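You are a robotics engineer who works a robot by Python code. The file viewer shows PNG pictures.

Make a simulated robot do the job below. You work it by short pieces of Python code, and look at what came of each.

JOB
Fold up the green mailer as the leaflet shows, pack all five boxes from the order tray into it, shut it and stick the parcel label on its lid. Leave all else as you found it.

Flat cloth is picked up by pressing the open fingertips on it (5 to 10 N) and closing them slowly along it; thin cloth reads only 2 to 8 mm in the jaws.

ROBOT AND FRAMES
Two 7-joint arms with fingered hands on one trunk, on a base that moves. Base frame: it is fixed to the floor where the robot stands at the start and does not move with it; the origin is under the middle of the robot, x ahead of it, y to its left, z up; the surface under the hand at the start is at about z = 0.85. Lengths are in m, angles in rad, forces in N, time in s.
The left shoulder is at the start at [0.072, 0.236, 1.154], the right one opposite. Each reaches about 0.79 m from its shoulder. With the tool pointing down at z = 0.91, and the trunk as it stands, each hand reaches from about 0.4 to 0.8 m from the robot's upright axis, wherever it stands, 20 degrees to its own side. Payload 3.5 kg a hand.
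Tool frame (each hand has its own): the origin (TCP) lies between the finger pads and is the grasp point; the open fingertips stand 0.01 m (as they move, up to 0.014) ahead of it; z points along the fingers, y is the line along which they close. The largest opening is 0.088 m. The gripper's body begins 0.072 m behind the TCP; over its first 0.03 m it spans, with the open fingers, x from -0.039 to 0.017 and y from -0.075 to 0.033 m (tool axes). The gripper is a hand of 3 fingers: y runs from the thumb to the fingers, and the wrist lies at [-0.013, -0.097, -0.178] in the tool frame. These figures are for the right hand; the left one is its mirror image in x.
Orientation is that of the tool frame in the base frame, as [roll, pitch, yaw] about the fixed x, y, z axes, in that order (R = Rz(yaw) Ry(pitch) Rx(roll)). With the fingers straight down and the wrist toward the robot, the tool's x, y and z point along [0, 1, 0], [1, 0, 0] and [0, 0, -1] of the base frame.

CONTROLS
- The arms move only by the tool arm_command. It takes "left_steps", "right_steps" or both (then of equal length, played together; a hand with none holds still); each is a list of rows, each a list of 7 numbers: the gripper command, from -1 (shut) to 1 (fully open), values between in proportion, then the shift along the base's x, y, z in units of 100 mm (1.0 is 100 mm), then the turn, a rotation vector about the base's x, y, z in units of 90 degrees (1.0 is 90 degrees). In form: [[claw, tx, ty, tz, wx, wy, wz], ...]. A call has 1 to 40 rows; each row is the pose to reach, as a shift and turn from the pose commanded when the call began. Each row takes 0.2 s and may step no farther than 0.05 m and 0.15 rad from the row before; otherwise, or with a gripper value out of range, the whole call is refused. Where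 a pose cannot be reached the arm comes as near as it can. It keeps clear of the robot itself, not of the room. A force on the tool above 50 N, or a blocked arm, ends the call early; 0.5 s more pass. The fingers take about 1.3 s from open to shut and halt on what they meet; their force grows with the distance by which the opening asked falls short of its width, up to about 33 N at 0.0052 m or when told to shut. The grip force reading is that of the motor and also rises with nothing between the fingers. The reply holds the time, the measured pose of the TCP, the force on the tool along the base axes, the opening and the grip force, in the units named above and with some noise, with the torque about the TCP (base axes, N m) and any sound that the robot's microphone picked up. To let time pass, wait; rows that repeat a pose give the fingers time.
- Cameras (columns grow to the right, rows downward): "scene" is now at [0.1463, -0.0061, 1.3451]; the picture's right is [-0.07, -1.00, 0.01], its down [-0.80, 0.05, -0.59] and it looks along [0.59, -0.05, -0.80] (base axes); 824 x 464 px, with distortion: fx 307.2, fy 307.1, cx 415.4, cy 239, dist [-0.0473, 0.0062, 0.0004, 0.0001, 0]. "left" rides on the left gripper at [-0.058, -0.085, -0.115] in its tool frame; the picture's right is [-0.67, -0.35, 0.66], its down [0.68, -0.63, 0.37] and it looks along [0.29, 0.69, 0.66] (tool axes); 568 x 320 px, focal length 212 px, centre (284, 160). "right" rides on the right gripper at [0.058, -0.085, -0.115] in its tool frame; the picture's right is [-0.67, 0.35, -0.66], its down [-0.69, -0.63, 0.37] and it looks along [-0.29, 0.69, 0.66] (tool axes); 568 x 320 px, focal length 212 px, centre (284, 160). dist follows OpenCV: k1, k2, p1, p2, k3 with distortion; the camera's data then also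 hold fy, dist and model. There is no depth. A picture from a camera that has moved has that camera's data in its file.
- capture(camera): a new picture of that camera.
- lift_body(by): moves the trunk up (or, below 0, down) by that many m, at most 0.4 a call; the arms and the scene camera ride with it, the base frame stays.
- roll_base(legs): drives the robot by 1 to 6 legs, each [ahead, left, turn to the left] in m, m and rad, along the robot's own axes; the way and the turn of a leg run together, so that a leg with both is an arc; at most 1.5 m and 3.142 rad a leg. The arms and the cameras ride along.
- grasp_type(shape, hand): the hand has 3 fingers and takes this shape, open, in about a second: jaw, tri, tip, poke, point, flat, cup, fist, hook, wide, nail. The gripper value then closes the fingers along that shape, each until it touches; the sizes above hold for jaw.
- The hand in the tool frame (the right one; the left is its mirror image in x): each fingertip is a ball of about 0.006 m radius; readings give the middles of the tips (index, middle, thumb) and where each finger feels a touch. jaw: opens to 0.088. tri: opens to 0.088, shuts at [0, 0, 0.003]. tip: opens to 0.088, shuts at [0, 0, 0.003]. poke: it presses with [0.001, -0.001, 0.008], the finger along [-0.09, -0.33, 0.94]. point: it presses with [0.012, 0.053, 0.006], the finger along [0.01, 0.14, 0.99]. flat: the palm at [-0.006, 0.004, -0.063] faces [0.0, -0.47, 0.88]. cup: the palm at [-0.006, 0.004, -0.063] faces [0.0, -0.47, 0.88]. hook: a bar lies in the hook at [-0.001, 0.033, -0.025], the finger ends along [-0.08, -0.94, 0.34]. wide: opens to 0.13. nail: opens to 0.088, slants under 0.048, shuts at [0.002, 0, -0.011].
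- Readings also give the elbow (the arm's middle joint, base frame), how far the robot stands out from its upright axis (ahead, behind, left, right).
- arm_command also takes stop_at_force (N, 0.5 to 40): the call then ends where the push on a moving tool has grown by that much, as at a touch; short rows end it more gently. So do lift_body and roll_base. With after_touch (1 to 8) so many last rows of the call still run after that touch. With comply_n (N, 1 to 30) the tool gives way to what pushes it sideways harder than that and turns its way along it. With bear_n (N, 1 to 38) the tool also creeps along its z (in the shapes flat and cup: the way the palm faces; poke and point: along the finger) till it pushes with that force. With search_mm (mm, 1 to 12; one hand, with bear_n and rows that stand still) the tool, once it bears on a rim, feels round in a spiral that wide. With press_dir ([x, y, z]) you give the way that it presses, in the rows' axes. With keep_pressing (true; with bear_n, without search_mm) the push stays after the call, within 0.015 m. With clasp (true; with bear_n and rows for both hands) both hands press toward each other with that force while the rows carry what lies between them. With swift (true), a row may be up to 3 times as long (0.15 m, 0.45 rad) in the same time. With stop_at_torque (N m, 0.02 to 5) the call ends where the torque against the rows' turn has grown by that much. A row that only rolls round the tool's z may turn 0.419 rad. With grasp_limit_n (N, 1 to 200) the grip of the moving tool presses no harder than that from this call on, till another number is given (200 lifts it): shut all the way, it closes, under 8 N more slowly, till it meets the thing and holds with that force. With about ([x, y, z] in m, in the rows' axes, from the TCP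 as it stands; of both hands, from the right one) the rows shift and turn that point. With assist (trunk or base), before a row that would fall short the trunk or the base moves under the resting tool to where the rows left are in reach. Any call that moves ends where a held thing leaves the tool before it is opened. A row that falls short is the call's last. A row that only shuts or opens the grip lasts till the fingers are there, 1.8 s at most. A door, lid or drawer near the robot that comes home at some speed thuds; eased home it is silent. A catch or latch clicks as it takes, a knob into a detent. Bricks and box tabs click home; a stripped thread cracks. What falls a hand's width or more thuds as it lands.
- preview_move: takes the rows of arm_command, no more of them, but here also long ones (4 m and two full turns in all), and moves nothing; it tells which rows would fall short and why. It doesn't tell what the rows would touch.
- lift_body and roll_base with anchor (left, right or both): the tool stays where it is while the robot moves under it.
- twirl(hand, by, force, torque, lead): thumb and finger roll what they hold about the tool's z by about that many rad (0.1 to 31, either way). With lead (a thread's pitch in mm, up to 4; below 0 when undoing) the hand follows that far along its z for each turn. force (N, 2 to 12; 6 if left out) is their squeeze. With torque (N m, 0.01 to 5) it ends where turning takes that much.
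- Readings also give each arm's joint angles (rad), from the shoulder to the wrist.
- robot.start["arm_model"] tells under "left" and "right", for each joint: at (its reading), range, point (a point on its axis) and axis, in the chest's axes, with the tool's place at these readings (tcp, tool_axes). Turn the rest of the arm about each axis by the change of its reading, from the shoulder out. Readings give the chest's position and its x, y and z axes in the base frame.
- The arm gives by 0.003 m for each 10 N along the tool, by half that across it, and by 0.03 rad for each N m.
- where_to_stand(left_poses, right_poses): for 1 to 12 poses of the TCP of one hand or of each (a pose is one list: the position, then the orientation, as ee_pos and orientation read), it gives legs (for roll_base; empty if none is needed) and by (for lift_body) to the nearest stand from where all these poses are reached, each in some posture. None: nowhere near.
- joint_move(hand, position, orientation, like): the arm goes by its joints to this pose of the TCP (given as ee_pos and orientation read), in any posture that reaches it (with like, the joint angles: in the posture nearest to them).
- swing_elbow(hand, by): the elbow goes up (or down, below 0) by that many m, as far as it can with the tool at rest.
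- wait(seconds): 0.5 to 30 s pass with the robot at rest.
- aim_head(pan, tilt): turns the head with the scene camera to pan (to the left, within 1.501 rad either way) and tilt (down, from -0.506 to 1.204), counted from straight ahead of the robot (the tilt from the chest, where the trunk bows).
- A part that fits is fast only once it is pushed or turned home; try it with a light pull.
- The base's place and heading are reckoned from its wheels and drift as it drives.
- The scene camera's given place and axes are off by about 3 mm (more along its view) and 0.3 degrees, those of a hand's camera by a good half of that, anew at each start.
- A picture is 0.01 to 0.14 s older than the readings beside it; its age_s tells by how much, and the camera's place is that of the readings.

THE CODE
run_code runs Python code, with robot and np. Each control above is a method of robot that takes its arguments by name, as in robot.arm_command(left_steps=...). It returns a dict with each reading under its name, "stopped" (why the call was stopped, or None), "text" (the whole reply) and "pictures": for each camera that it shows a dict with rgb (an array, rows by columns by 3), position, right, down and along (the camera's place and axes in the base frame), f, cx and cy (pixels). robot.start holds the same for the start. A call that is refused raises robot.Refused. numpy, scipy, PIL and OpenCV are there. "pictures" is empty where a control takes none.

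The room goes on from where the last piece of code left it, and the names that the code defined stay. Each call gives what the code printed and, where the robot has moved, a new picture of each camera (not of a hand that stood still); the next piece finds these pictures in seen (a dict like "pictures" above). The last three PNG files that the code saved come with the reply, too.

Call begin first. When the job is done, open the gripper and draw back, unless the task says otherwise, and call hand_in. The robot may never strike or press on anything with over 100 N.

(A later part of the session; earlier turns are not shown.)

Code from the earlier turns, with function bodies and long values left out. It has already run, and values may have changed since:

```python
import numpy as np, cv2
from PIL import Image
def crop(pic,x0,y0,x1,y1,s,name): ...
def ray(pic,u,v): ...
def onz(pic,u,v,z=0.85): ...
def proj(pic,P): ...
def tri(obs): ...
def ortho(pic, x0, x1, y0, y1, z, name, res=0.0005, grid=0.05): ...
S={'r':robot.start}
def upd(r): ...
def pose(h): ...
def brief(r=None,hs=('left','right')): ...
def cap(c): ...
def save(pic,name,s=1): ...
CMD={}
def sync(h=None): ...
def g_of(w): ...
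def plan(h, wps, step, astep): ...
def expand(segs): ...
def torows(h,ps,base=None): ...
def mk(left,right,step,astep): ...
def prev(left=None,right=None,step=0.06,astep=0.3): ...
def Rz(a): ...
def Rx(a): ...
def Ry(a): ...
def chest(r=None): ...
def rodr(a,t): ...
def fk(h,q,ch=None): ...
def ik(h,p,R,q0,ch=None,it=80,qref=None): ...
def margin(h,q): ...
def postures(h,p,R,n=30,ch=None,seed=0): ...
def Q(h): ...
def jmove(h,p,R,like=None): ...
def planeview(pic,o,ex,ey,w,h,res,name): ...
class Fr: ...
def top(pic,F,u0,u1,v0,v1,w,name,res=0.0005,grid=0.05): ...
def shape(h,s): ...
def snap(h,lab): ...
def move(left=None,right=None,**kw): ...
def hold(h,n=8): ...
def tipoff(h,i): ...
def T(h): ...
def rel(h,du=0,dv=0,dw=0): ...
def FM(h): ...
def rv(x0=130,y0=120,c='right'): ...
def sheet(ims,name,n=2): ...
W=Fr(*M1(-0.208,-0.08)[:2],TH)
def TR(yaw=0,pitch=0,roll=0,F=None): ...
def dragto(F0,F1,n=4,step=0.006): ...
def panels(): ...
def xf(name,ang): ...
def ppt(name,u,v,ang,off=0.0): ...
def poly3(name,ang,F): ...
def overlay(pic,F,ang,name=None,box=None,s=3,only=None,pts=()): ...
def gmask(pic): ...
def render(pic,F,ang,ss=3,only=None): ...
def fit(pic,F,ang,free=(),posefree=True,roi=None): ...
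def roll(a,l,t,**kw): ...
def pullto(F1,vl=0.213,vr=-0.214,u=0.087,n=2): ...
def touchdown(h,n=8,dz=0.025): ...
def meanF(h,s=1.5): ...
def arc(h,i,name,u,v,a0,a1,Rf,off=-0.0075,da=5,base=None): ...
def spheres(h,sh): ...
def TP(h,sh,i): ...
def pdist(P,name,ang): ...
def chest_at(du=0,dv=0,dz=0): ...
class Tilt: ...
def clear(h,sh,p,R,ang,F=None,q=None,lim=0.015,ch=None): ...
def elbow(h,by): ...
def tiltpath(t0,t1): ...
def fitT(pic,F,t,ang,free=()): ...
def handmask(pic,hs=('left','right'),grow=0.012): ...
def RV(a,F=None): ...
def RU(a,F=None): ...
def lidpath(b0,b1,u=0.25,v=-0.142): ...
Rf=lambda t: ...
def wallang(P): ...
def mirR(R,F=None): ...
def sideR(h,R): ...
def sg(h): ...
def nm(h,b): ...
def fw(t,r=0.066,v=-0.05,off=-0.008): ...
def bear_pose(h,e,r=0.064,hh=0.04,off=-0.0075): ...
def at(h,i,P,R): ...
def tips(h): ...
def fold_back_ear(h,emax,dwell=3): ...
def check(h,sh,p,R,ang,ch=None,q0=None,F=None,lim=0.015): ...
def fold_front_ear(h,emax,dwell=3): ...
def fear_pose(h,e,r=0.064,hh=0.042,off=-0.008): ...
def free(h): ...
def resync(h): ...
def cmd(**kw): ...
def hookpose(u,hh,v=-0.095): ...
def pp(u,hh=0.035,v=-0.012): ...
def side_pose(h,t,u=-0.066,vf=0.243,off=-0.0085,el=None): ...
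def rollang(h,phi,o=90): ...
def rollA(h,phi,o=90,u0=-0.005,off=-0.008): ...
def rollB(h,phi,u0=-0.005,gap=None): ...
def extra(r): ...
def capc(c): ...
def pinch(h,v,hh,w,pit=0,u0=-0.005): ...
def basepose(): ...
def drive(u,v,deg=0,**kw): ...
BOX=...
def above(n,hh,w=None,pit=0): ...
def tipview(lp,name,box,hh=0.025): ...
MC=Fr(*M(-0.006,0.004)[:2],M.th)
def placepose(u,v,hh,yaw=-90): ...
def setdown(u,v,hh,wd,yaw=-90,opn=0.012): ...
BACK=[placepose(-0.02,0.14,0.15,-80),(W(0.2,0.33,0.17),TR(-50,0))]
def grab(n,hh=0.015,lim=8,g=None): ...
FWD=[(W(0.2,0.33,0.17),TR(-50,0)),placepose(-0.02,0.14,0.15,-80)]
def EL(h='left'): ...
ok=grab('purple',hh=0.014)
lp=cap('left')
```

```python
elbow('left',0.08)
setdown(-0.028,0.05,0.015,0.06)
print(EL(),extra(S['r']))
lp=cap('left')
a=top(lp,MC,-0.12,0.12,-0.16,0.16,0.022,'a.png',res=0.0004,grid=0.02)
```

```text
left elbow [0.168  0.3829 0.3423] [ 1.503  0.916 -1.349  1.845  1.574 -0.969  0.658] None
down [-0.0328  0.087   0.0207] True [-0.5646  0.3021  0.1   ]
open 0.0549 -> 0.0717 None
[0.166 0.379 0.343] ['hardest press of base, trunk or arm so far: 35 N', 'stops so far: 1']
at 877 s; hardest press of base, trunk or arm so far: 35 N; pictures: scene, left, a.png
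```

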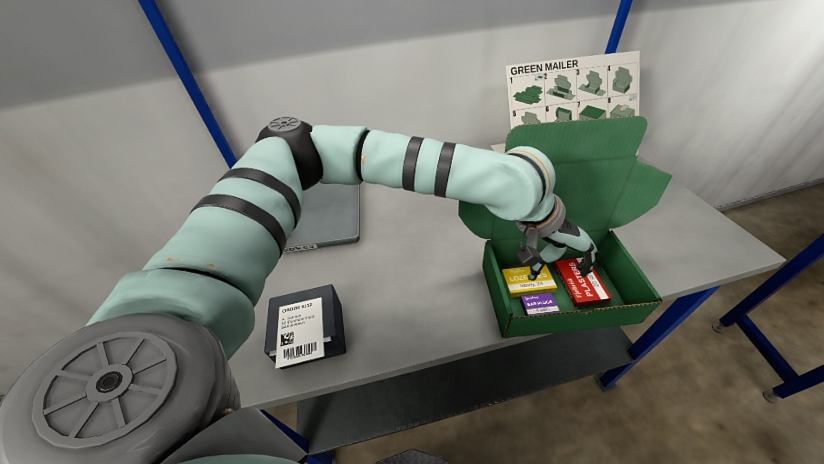

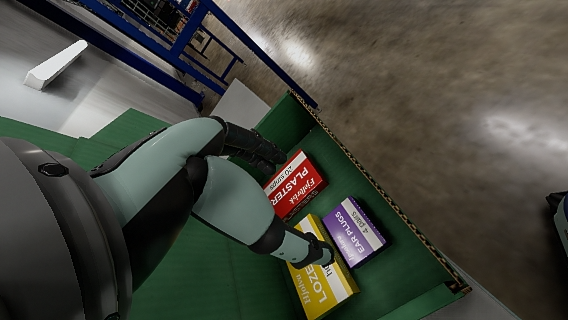

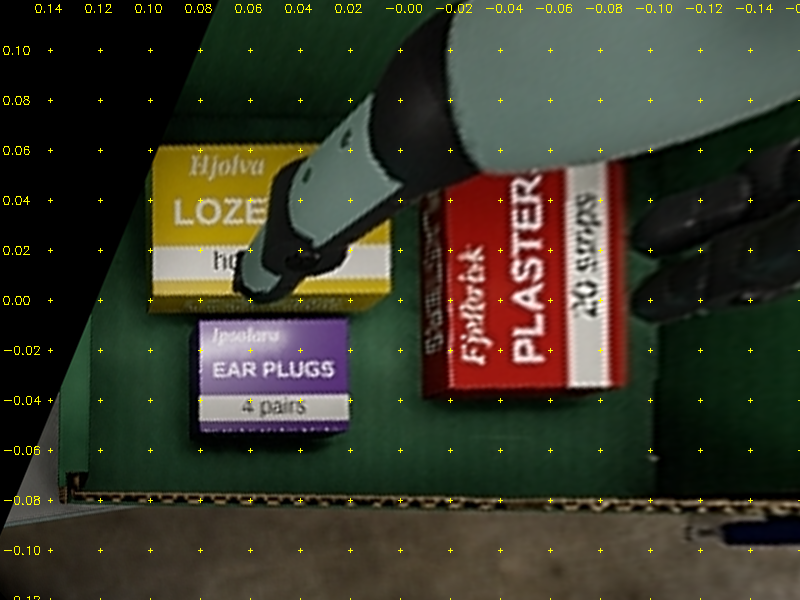

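```python
cmd(left=BACK);print(EL())
print(prev(left=[above('orange',0.10),above('orange',0.015)])[:120])
cmd(left=[above('orange',0.10)]);print(EL(),Q('left'))
lp=cap('left')
a=top(lp,W,0.34,0.49,0.48,0.63,0.028,None,res=0.0003,grid=0.02)
sp=cap('scene')
b=top(sp,W,0.34,0.49,0.48,0.63,0.028,None,res=0.0003,grid=0.02)
Image.fromarray(np.hstack([a,b])).save('a.png')
```

```text
[0.069 0.67  0.439]
every row is in reach
left fingertips at the last pose, as now bent (base frame): [[0.939, 0.172, 0.864], [0.937, 0.185, 0.865], [0.856, 0.163, 0.865]]
every row is in reach
left fingertips at the last pose, as now bent (base frame): [[0.939, 0.172, 0.864], [0.937, 0.185,
[0.097 0.656 0.414] [ 1.059  1.916 -1.473  1.611  1.433 -1.012  1.766]
at 883 s; hardest press of base, trunk or arm so far: 35 N; pictures: scene, left, a.png
```

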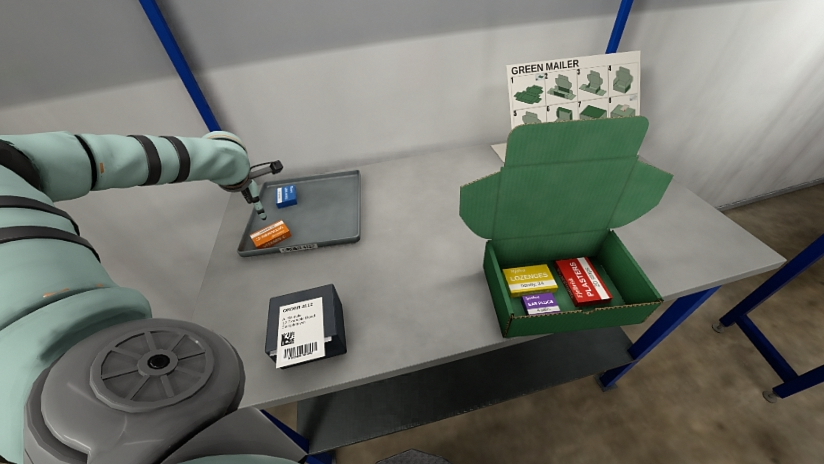

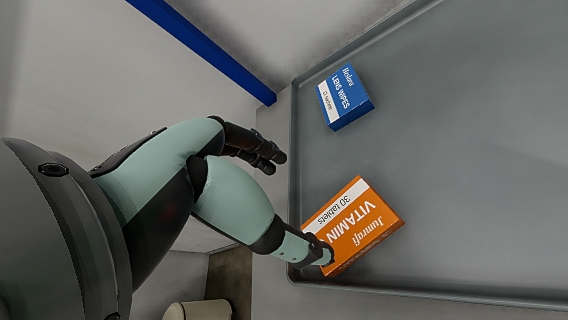

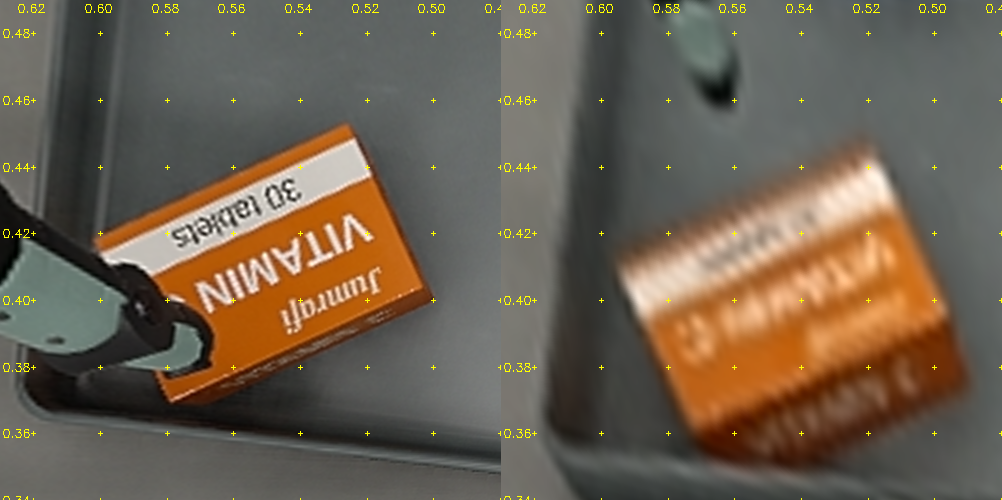

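```python
BOX['orange']=(0.411,0.5515,23.5,0.054)
cmd(left=[above('orange',0.05)],step=0.015);print(EL())
assert EL()[2]>0.2
ok=grab('orange',hh=0.016)
print(ok,Q('left'),EL())
if ok:
    print(prev(left=FWD+[placepose(0.016,-0.052,0.125),placepose(0.016,-0.052,0.04)])[:120])
```

```text
[0.112 0.645 0.391]
grip 0.0494 7.8 [[-0.0046, 0.0266, 0.0027], [0.0095, 0.0273, 0.0029], [-0.0002, -0.0278, 0.0023]]
lifted 0.0496 [[-0.0056, 0.0265, 0.0028], [0.0089, 0.0267, 0.0037], [0.0008, -0.0274, 0.0023]]
True [ 1.182  2.082 -1.484  1.819  1.496 -1.152  1.803] [0.064 0.677 0.441]
every row is in reach
left fingertips at the last pose, as now bent (base frame): [[0.39, -0.396, 0.89], [0.403, -0.402, 0.89], [0.42, -0.341, 0.891]]
every row is in reach
left fingertips at the last pose, as now bent (base frame): [[0.39, -0.396, 0.89], [0.403, -0.402,
at 891 s; hardest press of base, trunk or arm so far: 35 N; pictures: scene, left
```

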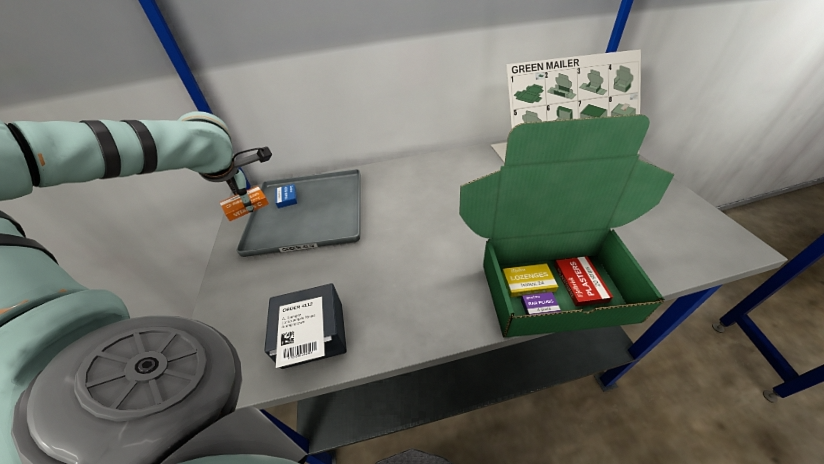

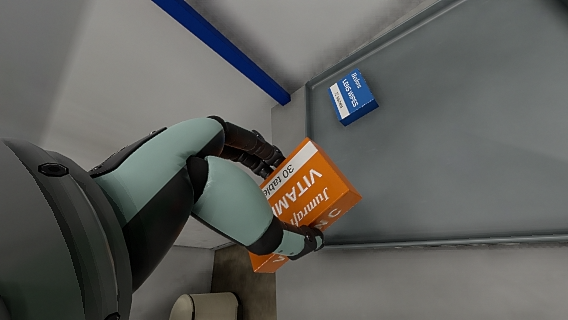

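```python
cmd(left=FWD+[placepose(0.0,0.02,0.14),placepose(0.014,-0.05,0.125)],step=0.03);print(EL(),Q('left'),S['r'].get('left_touch'))
lp=cap('left')
a=top(lp,MC,-0.12,0.12,-0.16,0.16,0.025,'a.png',res=0.0004,grid=0.02)
```

```text
!! heard: thud
  !! stopped in row 14 (left hand): the held thing left the tool; the commanded pose is now the measured one
[0.096 0.655 0.427] [ 1.309  1.925 -1.309  2.389  1.484 -0.892  1.047] None
at 894 s; hardest press of base, trunk or arm so far: 35 N; pictures: scene, left, a.png
```

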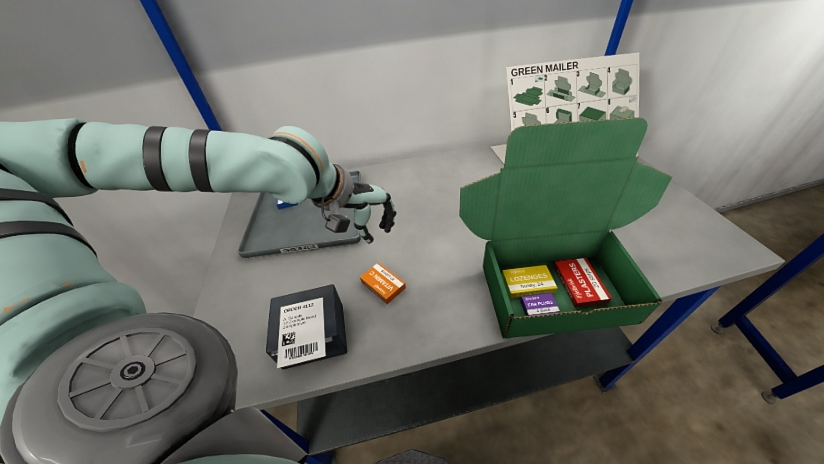

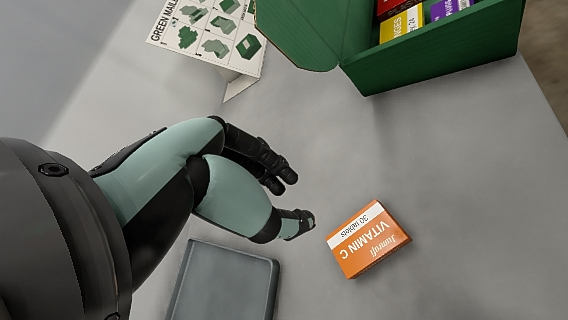

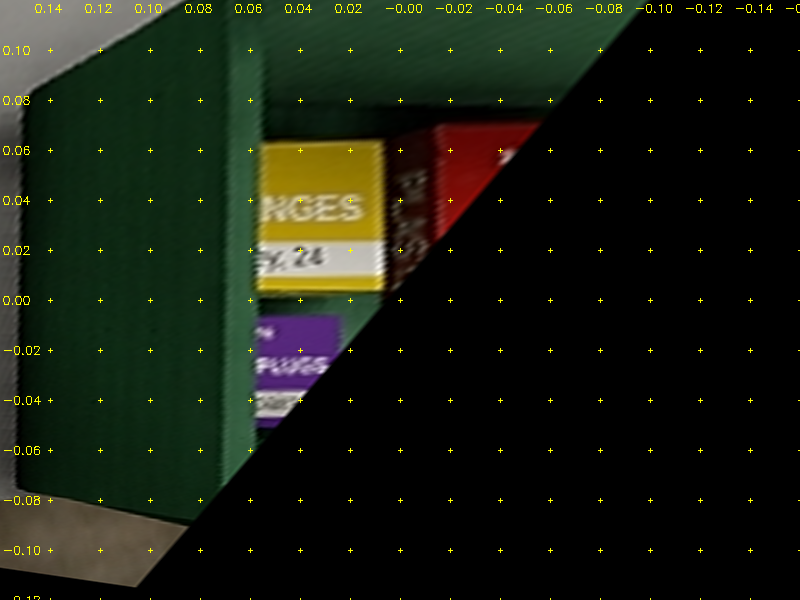

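```python
print(W.inv(pose('left')[0]),S['r']['left_width'],extra(S['r']))
lp=cap('left');sp=cap('scene')
ims=[]
for hgt in(0.022,0.026):
    a=top(lp,W,0.12,0.27,0.20,0.35,hgt,None,res=0.0003,grid=0.02)
    b=top(sp,W,0.12,0.27,0.20,0.35,hgt,None,res=0.0003,grid=0.02)
    ims.append(np.hstack([a,b]))
Image.fromarray(np.vstack(ims)).save('a.png')
```

```text
[0.176  0.2916 0.1692] 0.023 ['heard: thud', 'hardest press of base, trunk or arm so far: 35 N', 'stops so far: 1', 'stopped in row 14 (left hand): the held thing left the tool; the commanded pose is now the measured one']
at 894 s; hardest press of base, trunk or arm so far: 35 N; pictures: a.png
```

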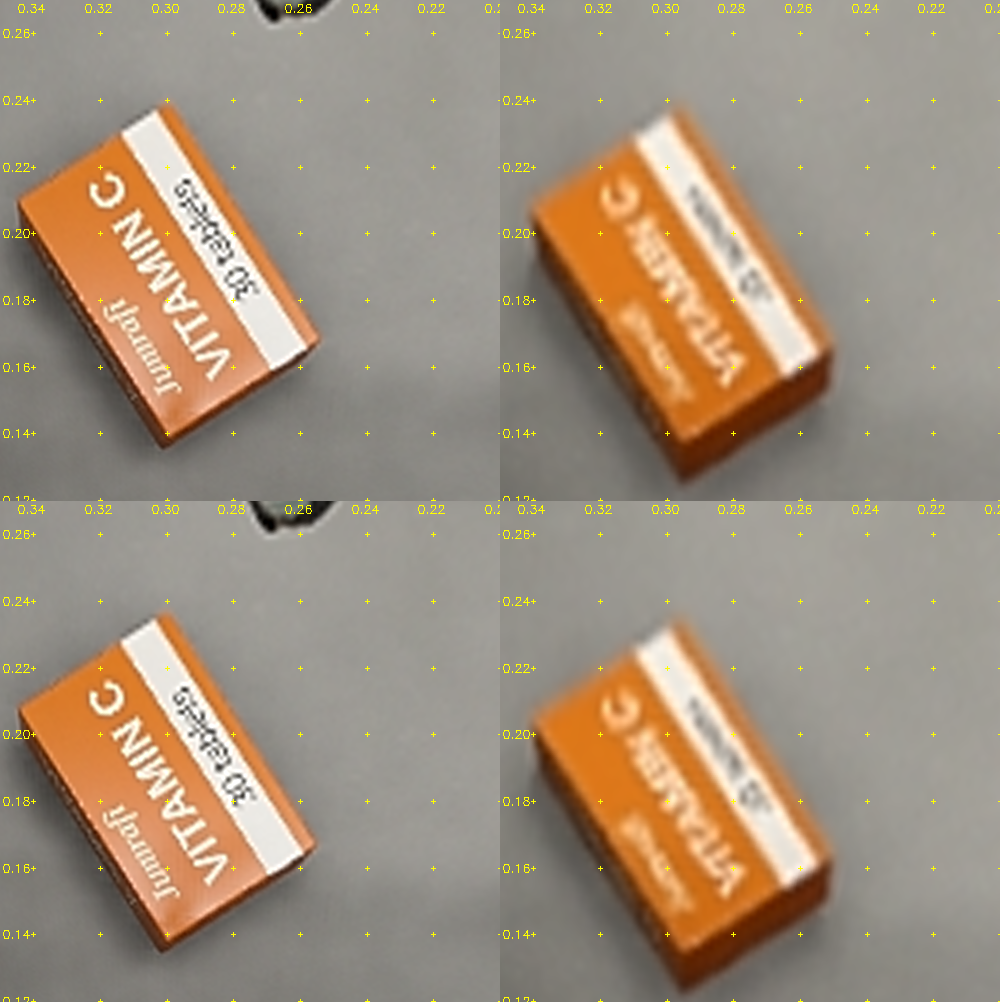

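```python
BOX['orange']=(0.1887,0.300,-57,0.054)
print(prev(left=[above('orange',0.08),above('orange',0.011)])[:120])
cmd(left=[above('orange',0.08),above('orange',0.05)],step=0.02);print(EL(),Q('left'))
assert EL()[2]>0.2
r=cmd(left=[above('orange',0.010)],step=0.005,stop_at_force=3);print(r['stopped'],W.inv(tips('left')[0]),EL())
p0=cap('left')
if not r['stopped']:
    cmd(left=[(None,None,-1,3)],grasp_limit_n=14);print('grip',S['r']['left_width'],S['r']['left_gripper_force'],S['r'].get('left_touch'))
    p1=cap('left')
    cmd(left=[(CMD['left'][0]+[0,0,0.015],None)],step=0.005)
    p2=cap('left');print(S['r']['left_width'],S['r'].get('left_touch'))
    r=upd(robot.wait(seconds=3));print(r['left_wrist_force'],S['r']['left_width'],S['r'].get('left_touch'))
    p3=cap('left')
    ims=[cv2.resize(p['rgb'][110:300,200:420],None,fx=2.2,fy=2.2,interpolation=cv2.INTER_CUBIC) for p in(p0,p1,p2,p3)]
    Image.fromarray(np.vstack([np.hstack(ims[:2]),np.hstack(ims[2:])])).save('a.png')
```

```text
every row is in reach
left fingertips at the last pose, as now bent (base frame): [[0.614, -0.029, 0.859], [0.628, -0.026, 0.859], [0.613, -0.01, 0.86]]
every row is in reach
left fingertips at the last pose, as now bent (base frame): [[0.614, -0.029, 0.859], [0.628, -0.02
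[0.126 0.629 0.385] [ 1.026  1.759 -1.417  2.276  0.892 -0.661  1.265]
None [0.2051 0.2603 0.0108] [0.134 0.621 0.359]
grip 0.0494 13.7 [[-0.0045, 0.0241, 0.0033], [0.0087, 0.024, 0.0033], [-0.0002, -0.0305, 0.0034]]
0.0487 [[-0.005, 0.0238, 0.0031], [0.0087, 0.024, 0.0034], [-0.0003, -0.0314, 0.003]]
[-0.1, 0.6, -0.1] 0.0487 [[-0.0051, 0.024, 0.0031], [0.0086, 0.024, 0.0046], [0.0002, -0.0311, 0.0035]]
at 905 s; hardest press of base, trunk or arm so far: 35 N; pictures: scene, left, a.png
```

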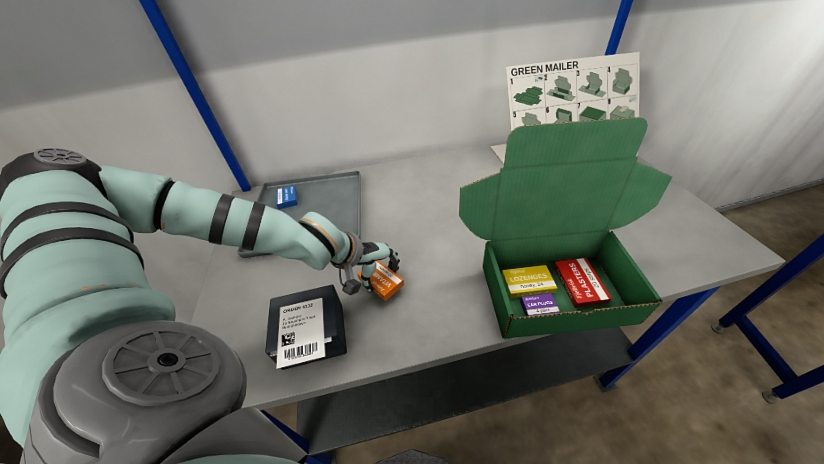

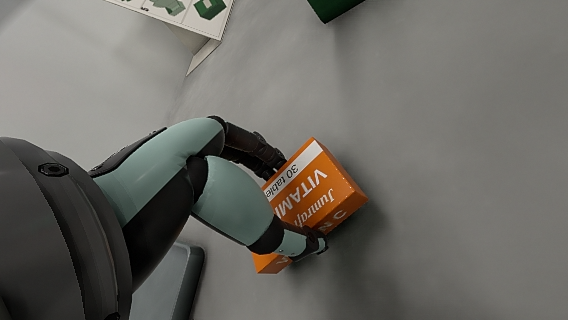

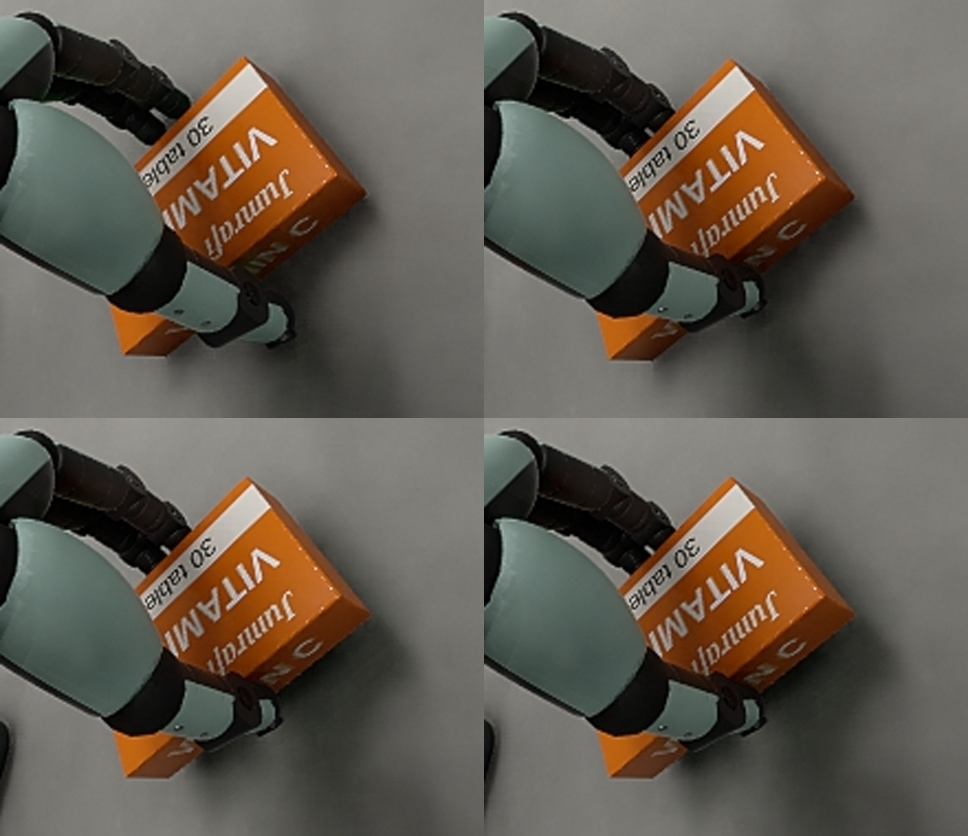

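```python
P=[placepose(0.03,0.28,0.04),placepose(0.0,0.235,0.045),placepose(0.0,0.22,0.115),placepose(0.005,0.05,0.115),placepose(0.014,-0.05,0.105)]
print(prev(left=P)[:120])
cmd(left=P[:2],step=0.012,astep=0.05);print(EL(),S['r']['left_width'],S['r'].get('left_touch'))
assert 'left_touch' in S['r']
cmd(left=P[2:],step=0.014,astep=0.05);print(EL(),S['r']['left_width'],S['r'].get('left_touch'))
lp=cap('left')
a=top(lp,MC,-0.12,0.12,-0.16,0.16,0.025,'a.png',res=0.0004,grid=0.02)
```

```text
every row is in reach
left fingertips at the last pose, as now bent (base frame): [[0.39, -0.391, 0.953], [0.402, -0.397, 0.953], [0.418, -0.337, 0.954]]
every row is in reach
left fingertips at the last pose, as now bent (base frame): [[0.39, -0.391, 0.953], [0.402, -0.397
[0.168 0.54  0.361] 0.0489 [[-0.0055, 0.0244, 0.0038], [0.01, 0.0234, 0.0035], [-0.0002, -0.0318, 0.003]]
[0.118 0.284 0.344] 0.0479 [[-0.0043, 0.0243, 0.0032], [0.0087, 0.0239, 0.0043], [-0.0003, -0.0308, 0.0033]]
at 916 s; hardest press of base, trunk or arm so far: 35 N; pictures: scene, left, a.png
```

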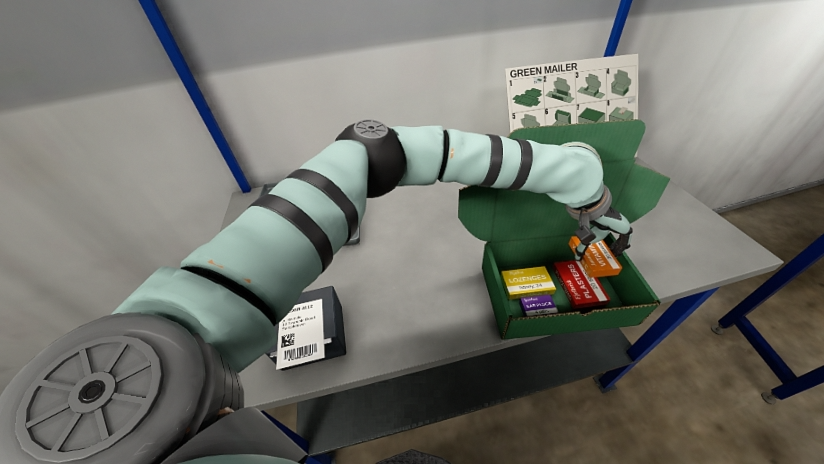

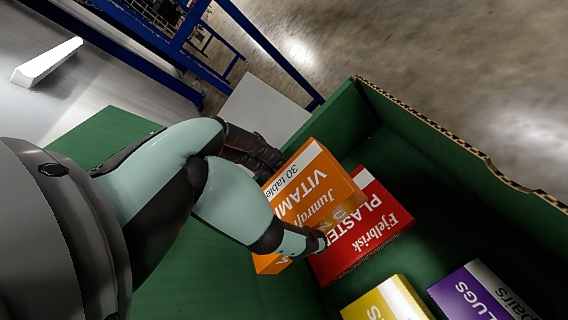

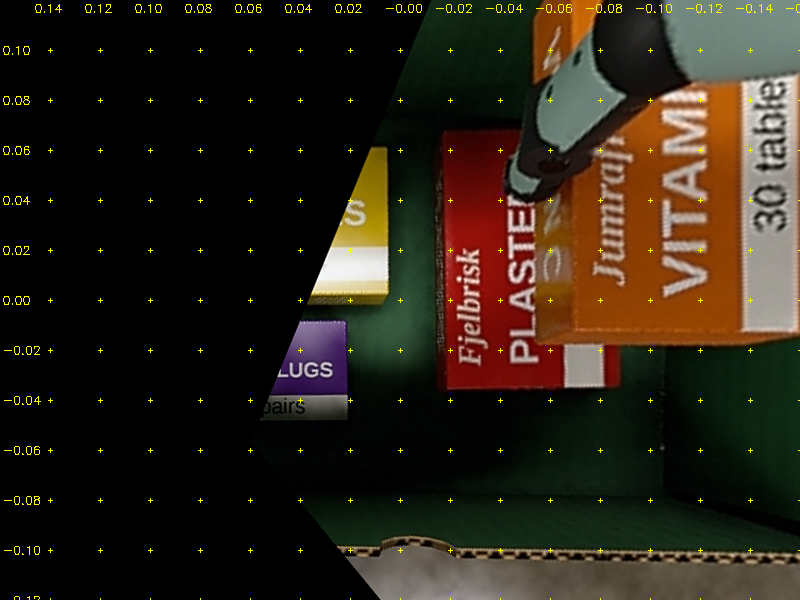

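```python
def setdown2(u,v,hh,wd,yaw=-90,opn=0.012):
    cmd(left=[placepose(u,v,hh+0.012,yaw)],step=0.01)
    r=cmd(left=[placepose(u,v,hh-0.008,yaw)],step=0.002,stop_at_force=2.0);print('down',MC.inv(tips('left')[2]),bool(r['stopped']),FM('left'))
    w=S['r']['left_width']
    g=g_of(wd+opn) if S['r']['left_shape']=='jaw' else float(np.clip((wd+opn)/0.13*2-1,-1,1))
    cmd(left=[(None,None,g,4)]);print('open',w,'->',S['r']['left_width'],S['r'].get('left_touch'))
    cmd(left=[(CMD['left'][0]+[0,0,0.03],None)],step=0.008);cmd(left=[placepose(u-0.01,v,0.125,yaw)])
setdown2(0.016,-0.053,0.036,0.054)
lp=cap('left')
a=top(lp,MC,-0.12,0.12,-0.16,0.16,0.045,'a.png',res=0.0004,grid=0.02)
```

```text
down [ 0.0147 -0.0188  0.0311] True [-0.7483  0.9849 -0.4   ]
open 0.0479 -> 0.0673 None
at 924 s; hardest press of base, trunk or arm so far: 35 N; pictures: scene, left, a.png
```

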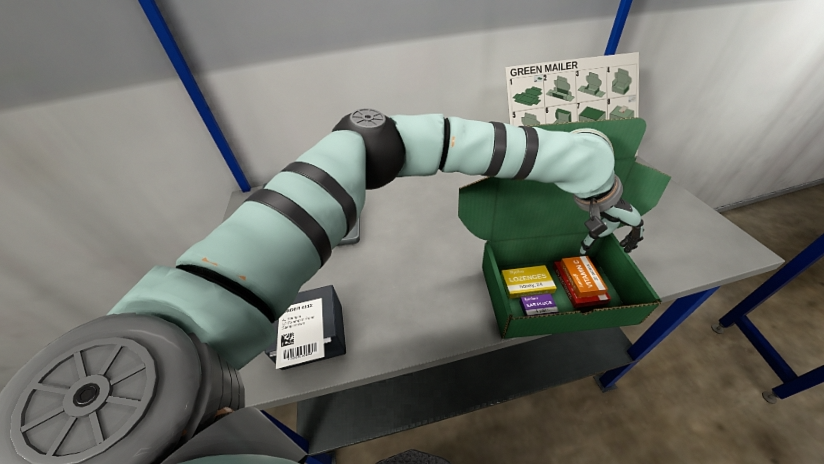

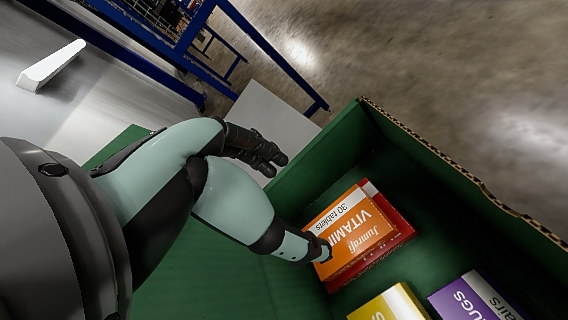

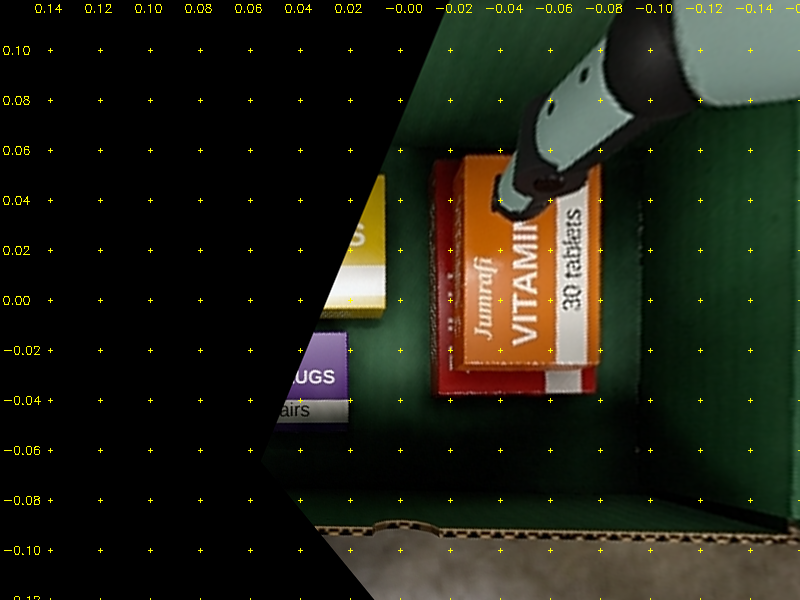

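```python
cmd(left=[placepose(0.0,0.05,0.14)]+BACK);print(EL())
cmd(left=[(W(0.47,0.50,0.13),TR(4),1.0)]);print(EL(),Q('left'))
r=upd(robot.lift_body(by=-0.08,anchor='left'));sync();print(r['stopped'],EL(),Q('left'))
print(prev(left=[above('blue',0.10),above('blue',0.05),above('blue',0.012)])[:220])
```

```text
[0.069 0.68  0.429]
[0.125 0.622 0.407] [ 1.408  1.773 -1.74   1.342  1.63  -0.836  1.168]
None [0.114 0.632 0.342] [ 1.759  1.97  -1.751  1.438  1.73  -1.103  1.107]
every row is in reach
left fingertips at the last pose, as now bent (base frame): [[1.089, 0.087, 0.862], [1.093, 0.101, 0.861], [0.993, 0.109, 0.864]]
every row is in reach
left fingertips at the last pose, as now bent (base frame): [[1.089, 0.087, 0.862], [1.093, 0.101, 0.861], [0.993, 0.109, 0.864]]
at 933 s; hardest press of base, trunk or arm so far: 35 N; pictures: scene, right, left
```

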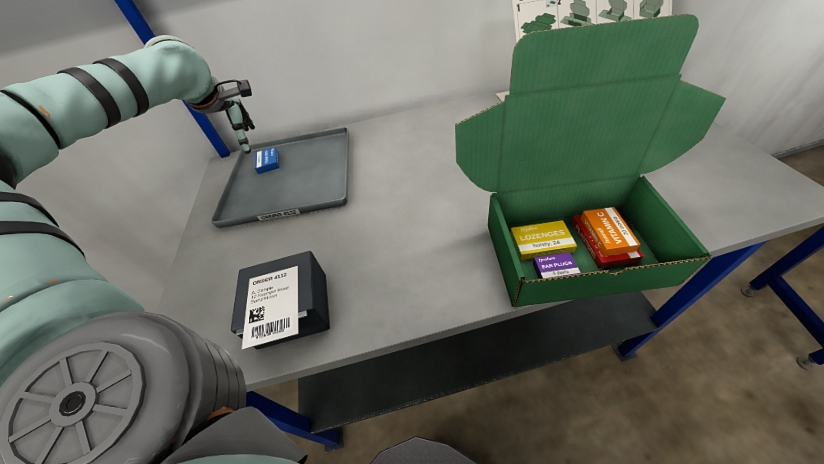

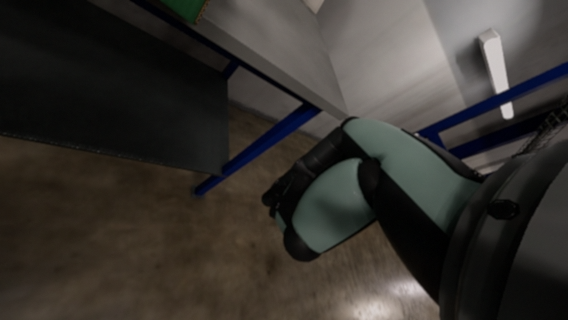

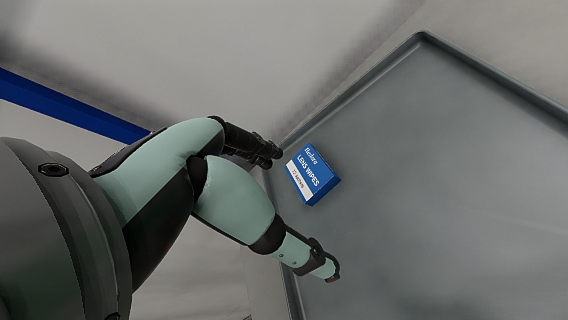

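```python
l0=cap('left')
cmd(left=[above('blue',0.09)],step=0.02);print(EL(),Q('left'))
lp=cap('left');sp=cap('scene')
ims=[]
for hgt in(0.022,0.028):
    ims.append(np.hstack([top(p,W,0.51,0.65,0.46,0.59,hgt,None,res=0.0004,grid=0.02) for p in(lp,l0,sp)]))
Image.fromarray(np.vstack(ims)).save('a.png')
```

```text
[0.183 0.527 0.286] [ 1.478  1.499 -1.707  0.524  2.239 -0.969  0.463]
at 937 s; hardest press of base, trunk or arm so far: 35 N; pictures: scene, left, a.png
```

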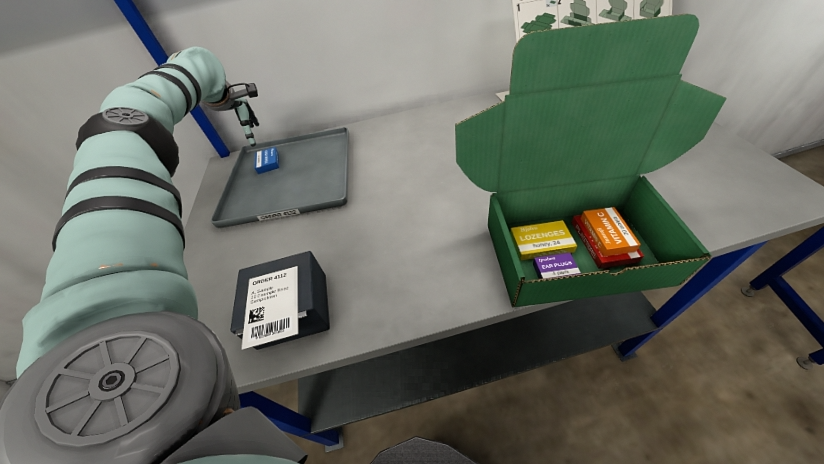

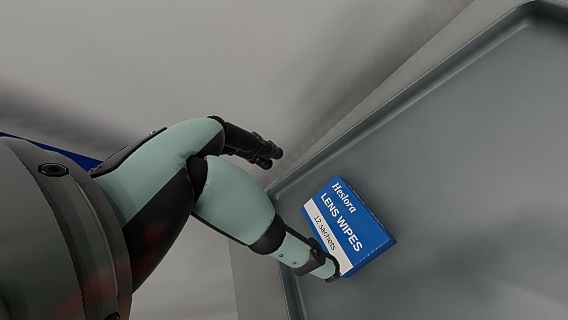

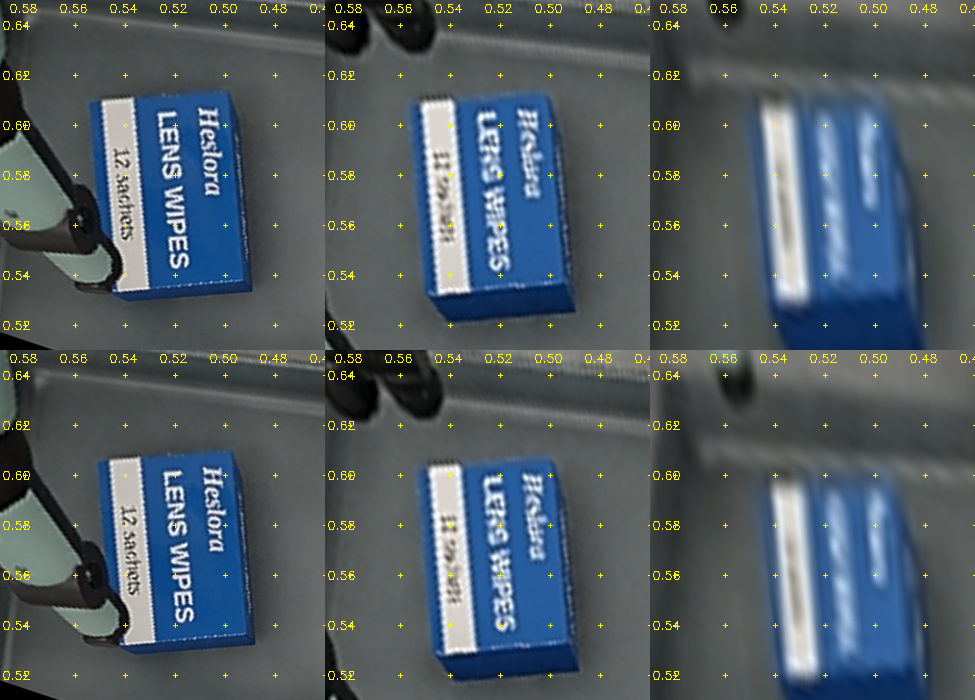

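```python
BOX['blue']=(0.5732,0.5228,4.3,0.076)
cmd(left=[above('blue',0.045)],step=0.012);print(EL())
assert EL()[2]>0.2
r=cmd(left=[above('blue',0.0125)],step=0.004,stop_at_force=2.5);print(r['stopped'],[W.inv(t) for t in tips('left')],EL())
p0=cap('left')
if not r['stopped']:
    cmd(left=[(None,None,-1,3)],grasp_limit_n=14);print('grip',S['r']['left_width'],S['r']['left_gripper_force'],S['r'].get('left_touch'))
    p1=cap('left')
    cmd(left=[(CMD['left'][0]+[0,0,0.015],None)],step=0.005)
    p2=cap('left');print(S['r']['left_width'],S['r'].get('left_touch'))
    r=upd(robot.wait(seconds=3));print(r['left_wrist_force'],S['r']['left_width'],S['r'].get('left_touch'))
    p3=cap('left')
    ims=[cv2.resize(p['rgb'][110:300,200:420],None,fx=2.2,fy=2.2,interpolation=cv2.INTER_CUBIC) for p in(p0,p1,p2,p3)]
    Image.fromarray(np.vstack([np.hstack(ims[:2]),np.hstack(ims[2:])])).save('a.png')
```

```text
[0.19  0.522 0.264]
None [array([0.6198, 0.5188, 0.0132]), array([0.6207, 0.5334, 0.0122]), array([0.5216, 0.5165, 0.0146])] [0.19  0.522 0.251]
grip 0.074 13.9 [[-0.0059, 0.0368, -0.0075], [0.0092, 0.0369, 0.0027], [0.0, -0.0367, -0.0022]]
0.0739 [[-0.0057, 0.0383, -0.0045], [0.0087, 0.0384, 0.0029], [0.0004, -0.0366, -0.0016]]
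[0.2, 0.0, -0.4] 0.0734 [[-0.0049, 0.0376, -0.0064], [0.0088, 0.0382, 0.003], [-0.0008, -0.0367, 0.0]]
at 948 s; hardest press of base, trunk or arm so far: 35 N; pictures: scene, left, a.png
```

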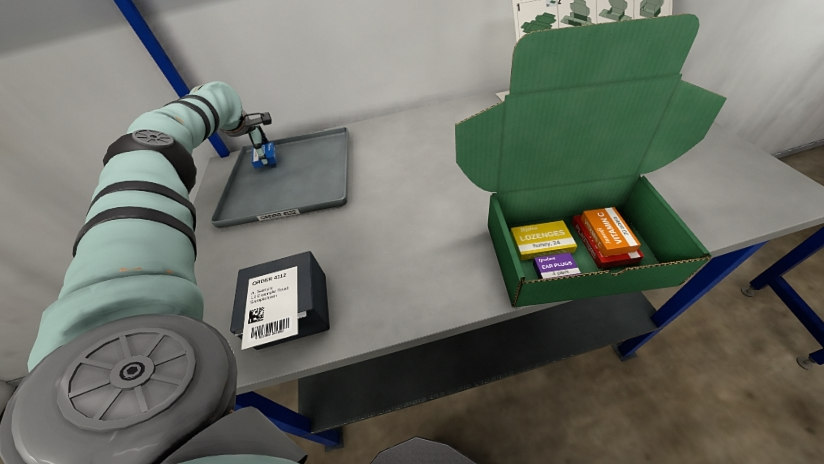

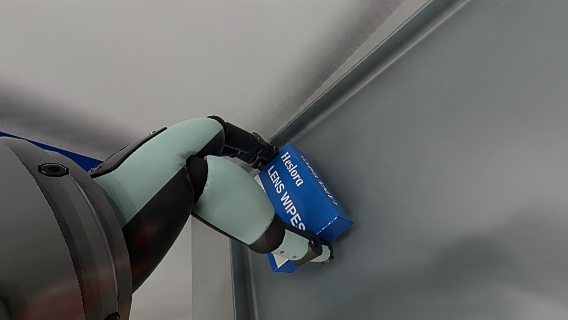

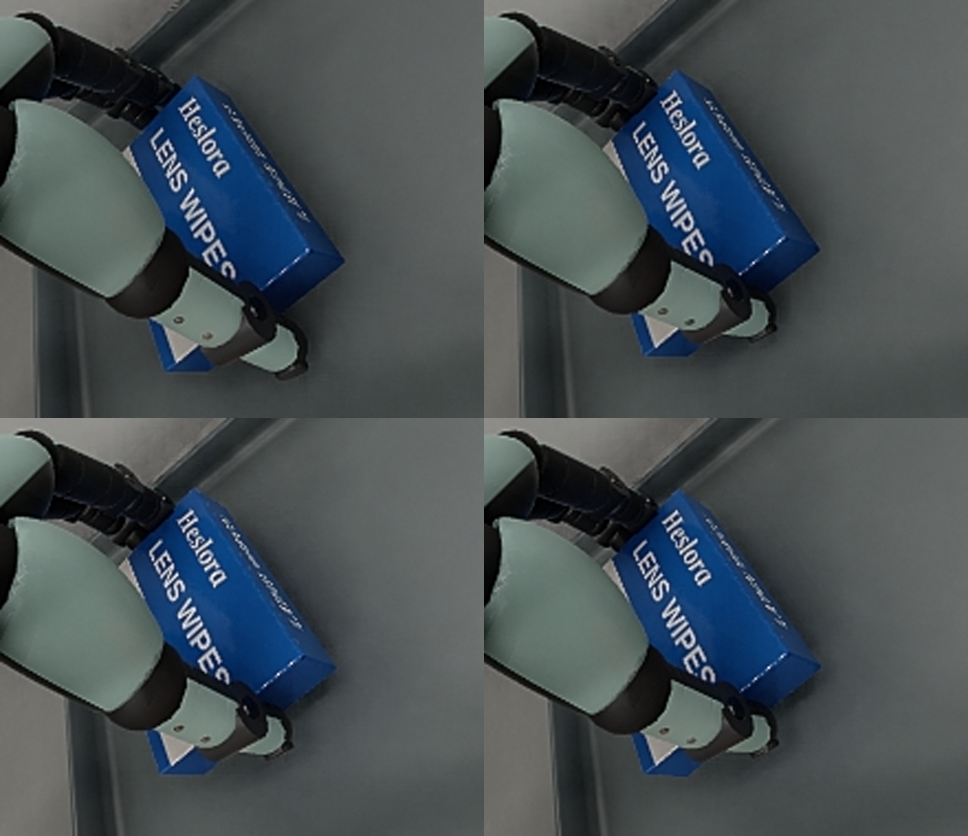

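```python
cmd(left=[(W(0.56,0.52,0.055),None),(W(0.42,0.42,0.055),TR(-10))],step=0.014,astep=0.05);print(EL(),S['r']['left_width'],S['r'].get('left_touch'))
assert 'left_touch' in S['r']
r=upd(robot.lift_body(by=0.08,anchor='left'));sync();print(r['stopped'],EL(),Q('left'),W.inv(pose('left')[0]))
P=[(W(0.25,0.28,0.055),TR(-50)),placepose(0.0,0.235,0.055),placepose(0.0,0.22,0.115),placepose(0.005,0.06,0.115),placepose(0.026,0.051,0.105)]
print(prev(left=P)[:120])
cmd(left=P[:2],step=0.014,astep=0.05);print(EL(),S['r']['left_width'],S['r'].get('left_touch'))
assert 'left_touch' in S['r']
cmd(left=P[2:],step=0.014,astep=0.05);print(EL(),S['r']['left_width'],S['r'].get('left_touch'))
lp=cap('left')
a=top(lp,MC,-0.12,0.12,-0.16,0.16,0.025,'a.png',res=0.0004,grid=0.02)
```

```text
[0.12  0.628 0.335] 0.0727 [[-0.0061, 0.0388, -0.0058], [0.009, 0.037, 0.0033], [0.0006, -0.0369, 0.0006]]
None [0.141 0.602 0.394] [ 1.395  1.676 -1.876  1.545  1.278 -0.625  1.372] [0.4193 0.4203 0.0542]
every row is in reach
left fingertips at the last pose, as now bent (base frame): [[0.435, -0.315, 0.955], [0.448, -0.32, 0.955], [0.472, -0.241, 0.955]]
every row is in reach
left fingertips at the last pose, as now bent (base frame): [[0.435, -0.315, 0.955], [0.448, -0.32
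[0.166 0.521 0.407] 0.0754 [[-0.0051, 0.0377, -0.0052], [0.009, 0.0374, 0.0034], [-0.0001, -0.0357, 0.0002]]
[0.152 0.365 0.412] 0.0754 [[-0.0053, 0.0384, -0.0048], [0.0091, 0.0379, 0.0034], [0.0007, -0.0356, -0.0004]]
at 967 s; hardest press of base, trunk or arm so far: 35 N; pictures: scene, right, left, a.png
```

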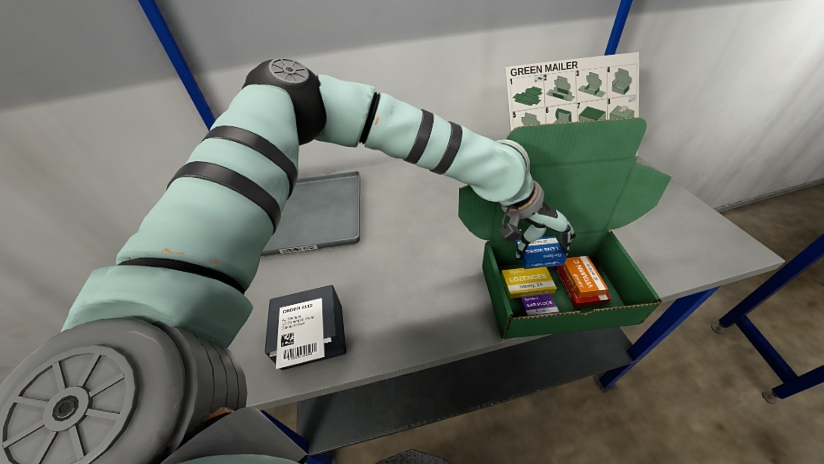

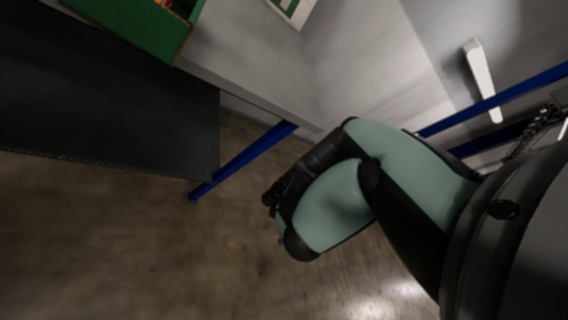

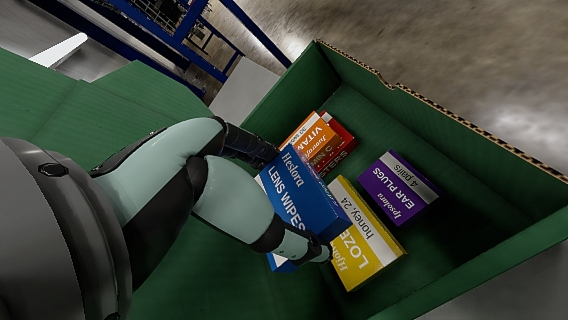

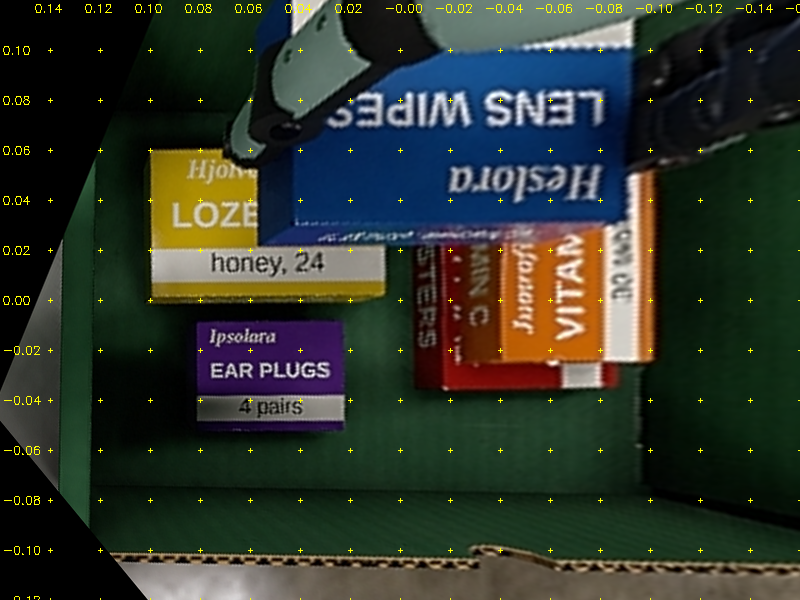

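```python
setdown2(0.028,0.050,0.034,0.076)
lp=cap('left')
a=top(lp,MC,-0.12,0.12,-0.16,0.16,0.042,'a.png',res=0.0004,grid=0.02)
```

```text
down [0.0264 0.09   0.0321] True [ 0.1183  0.4858 -0.7   ]
open 0.0743 -> 0.0854 None
at 975 s; hardest press of base, trunk or arm so far: 35 N; pictures: scene, left, a.png
```

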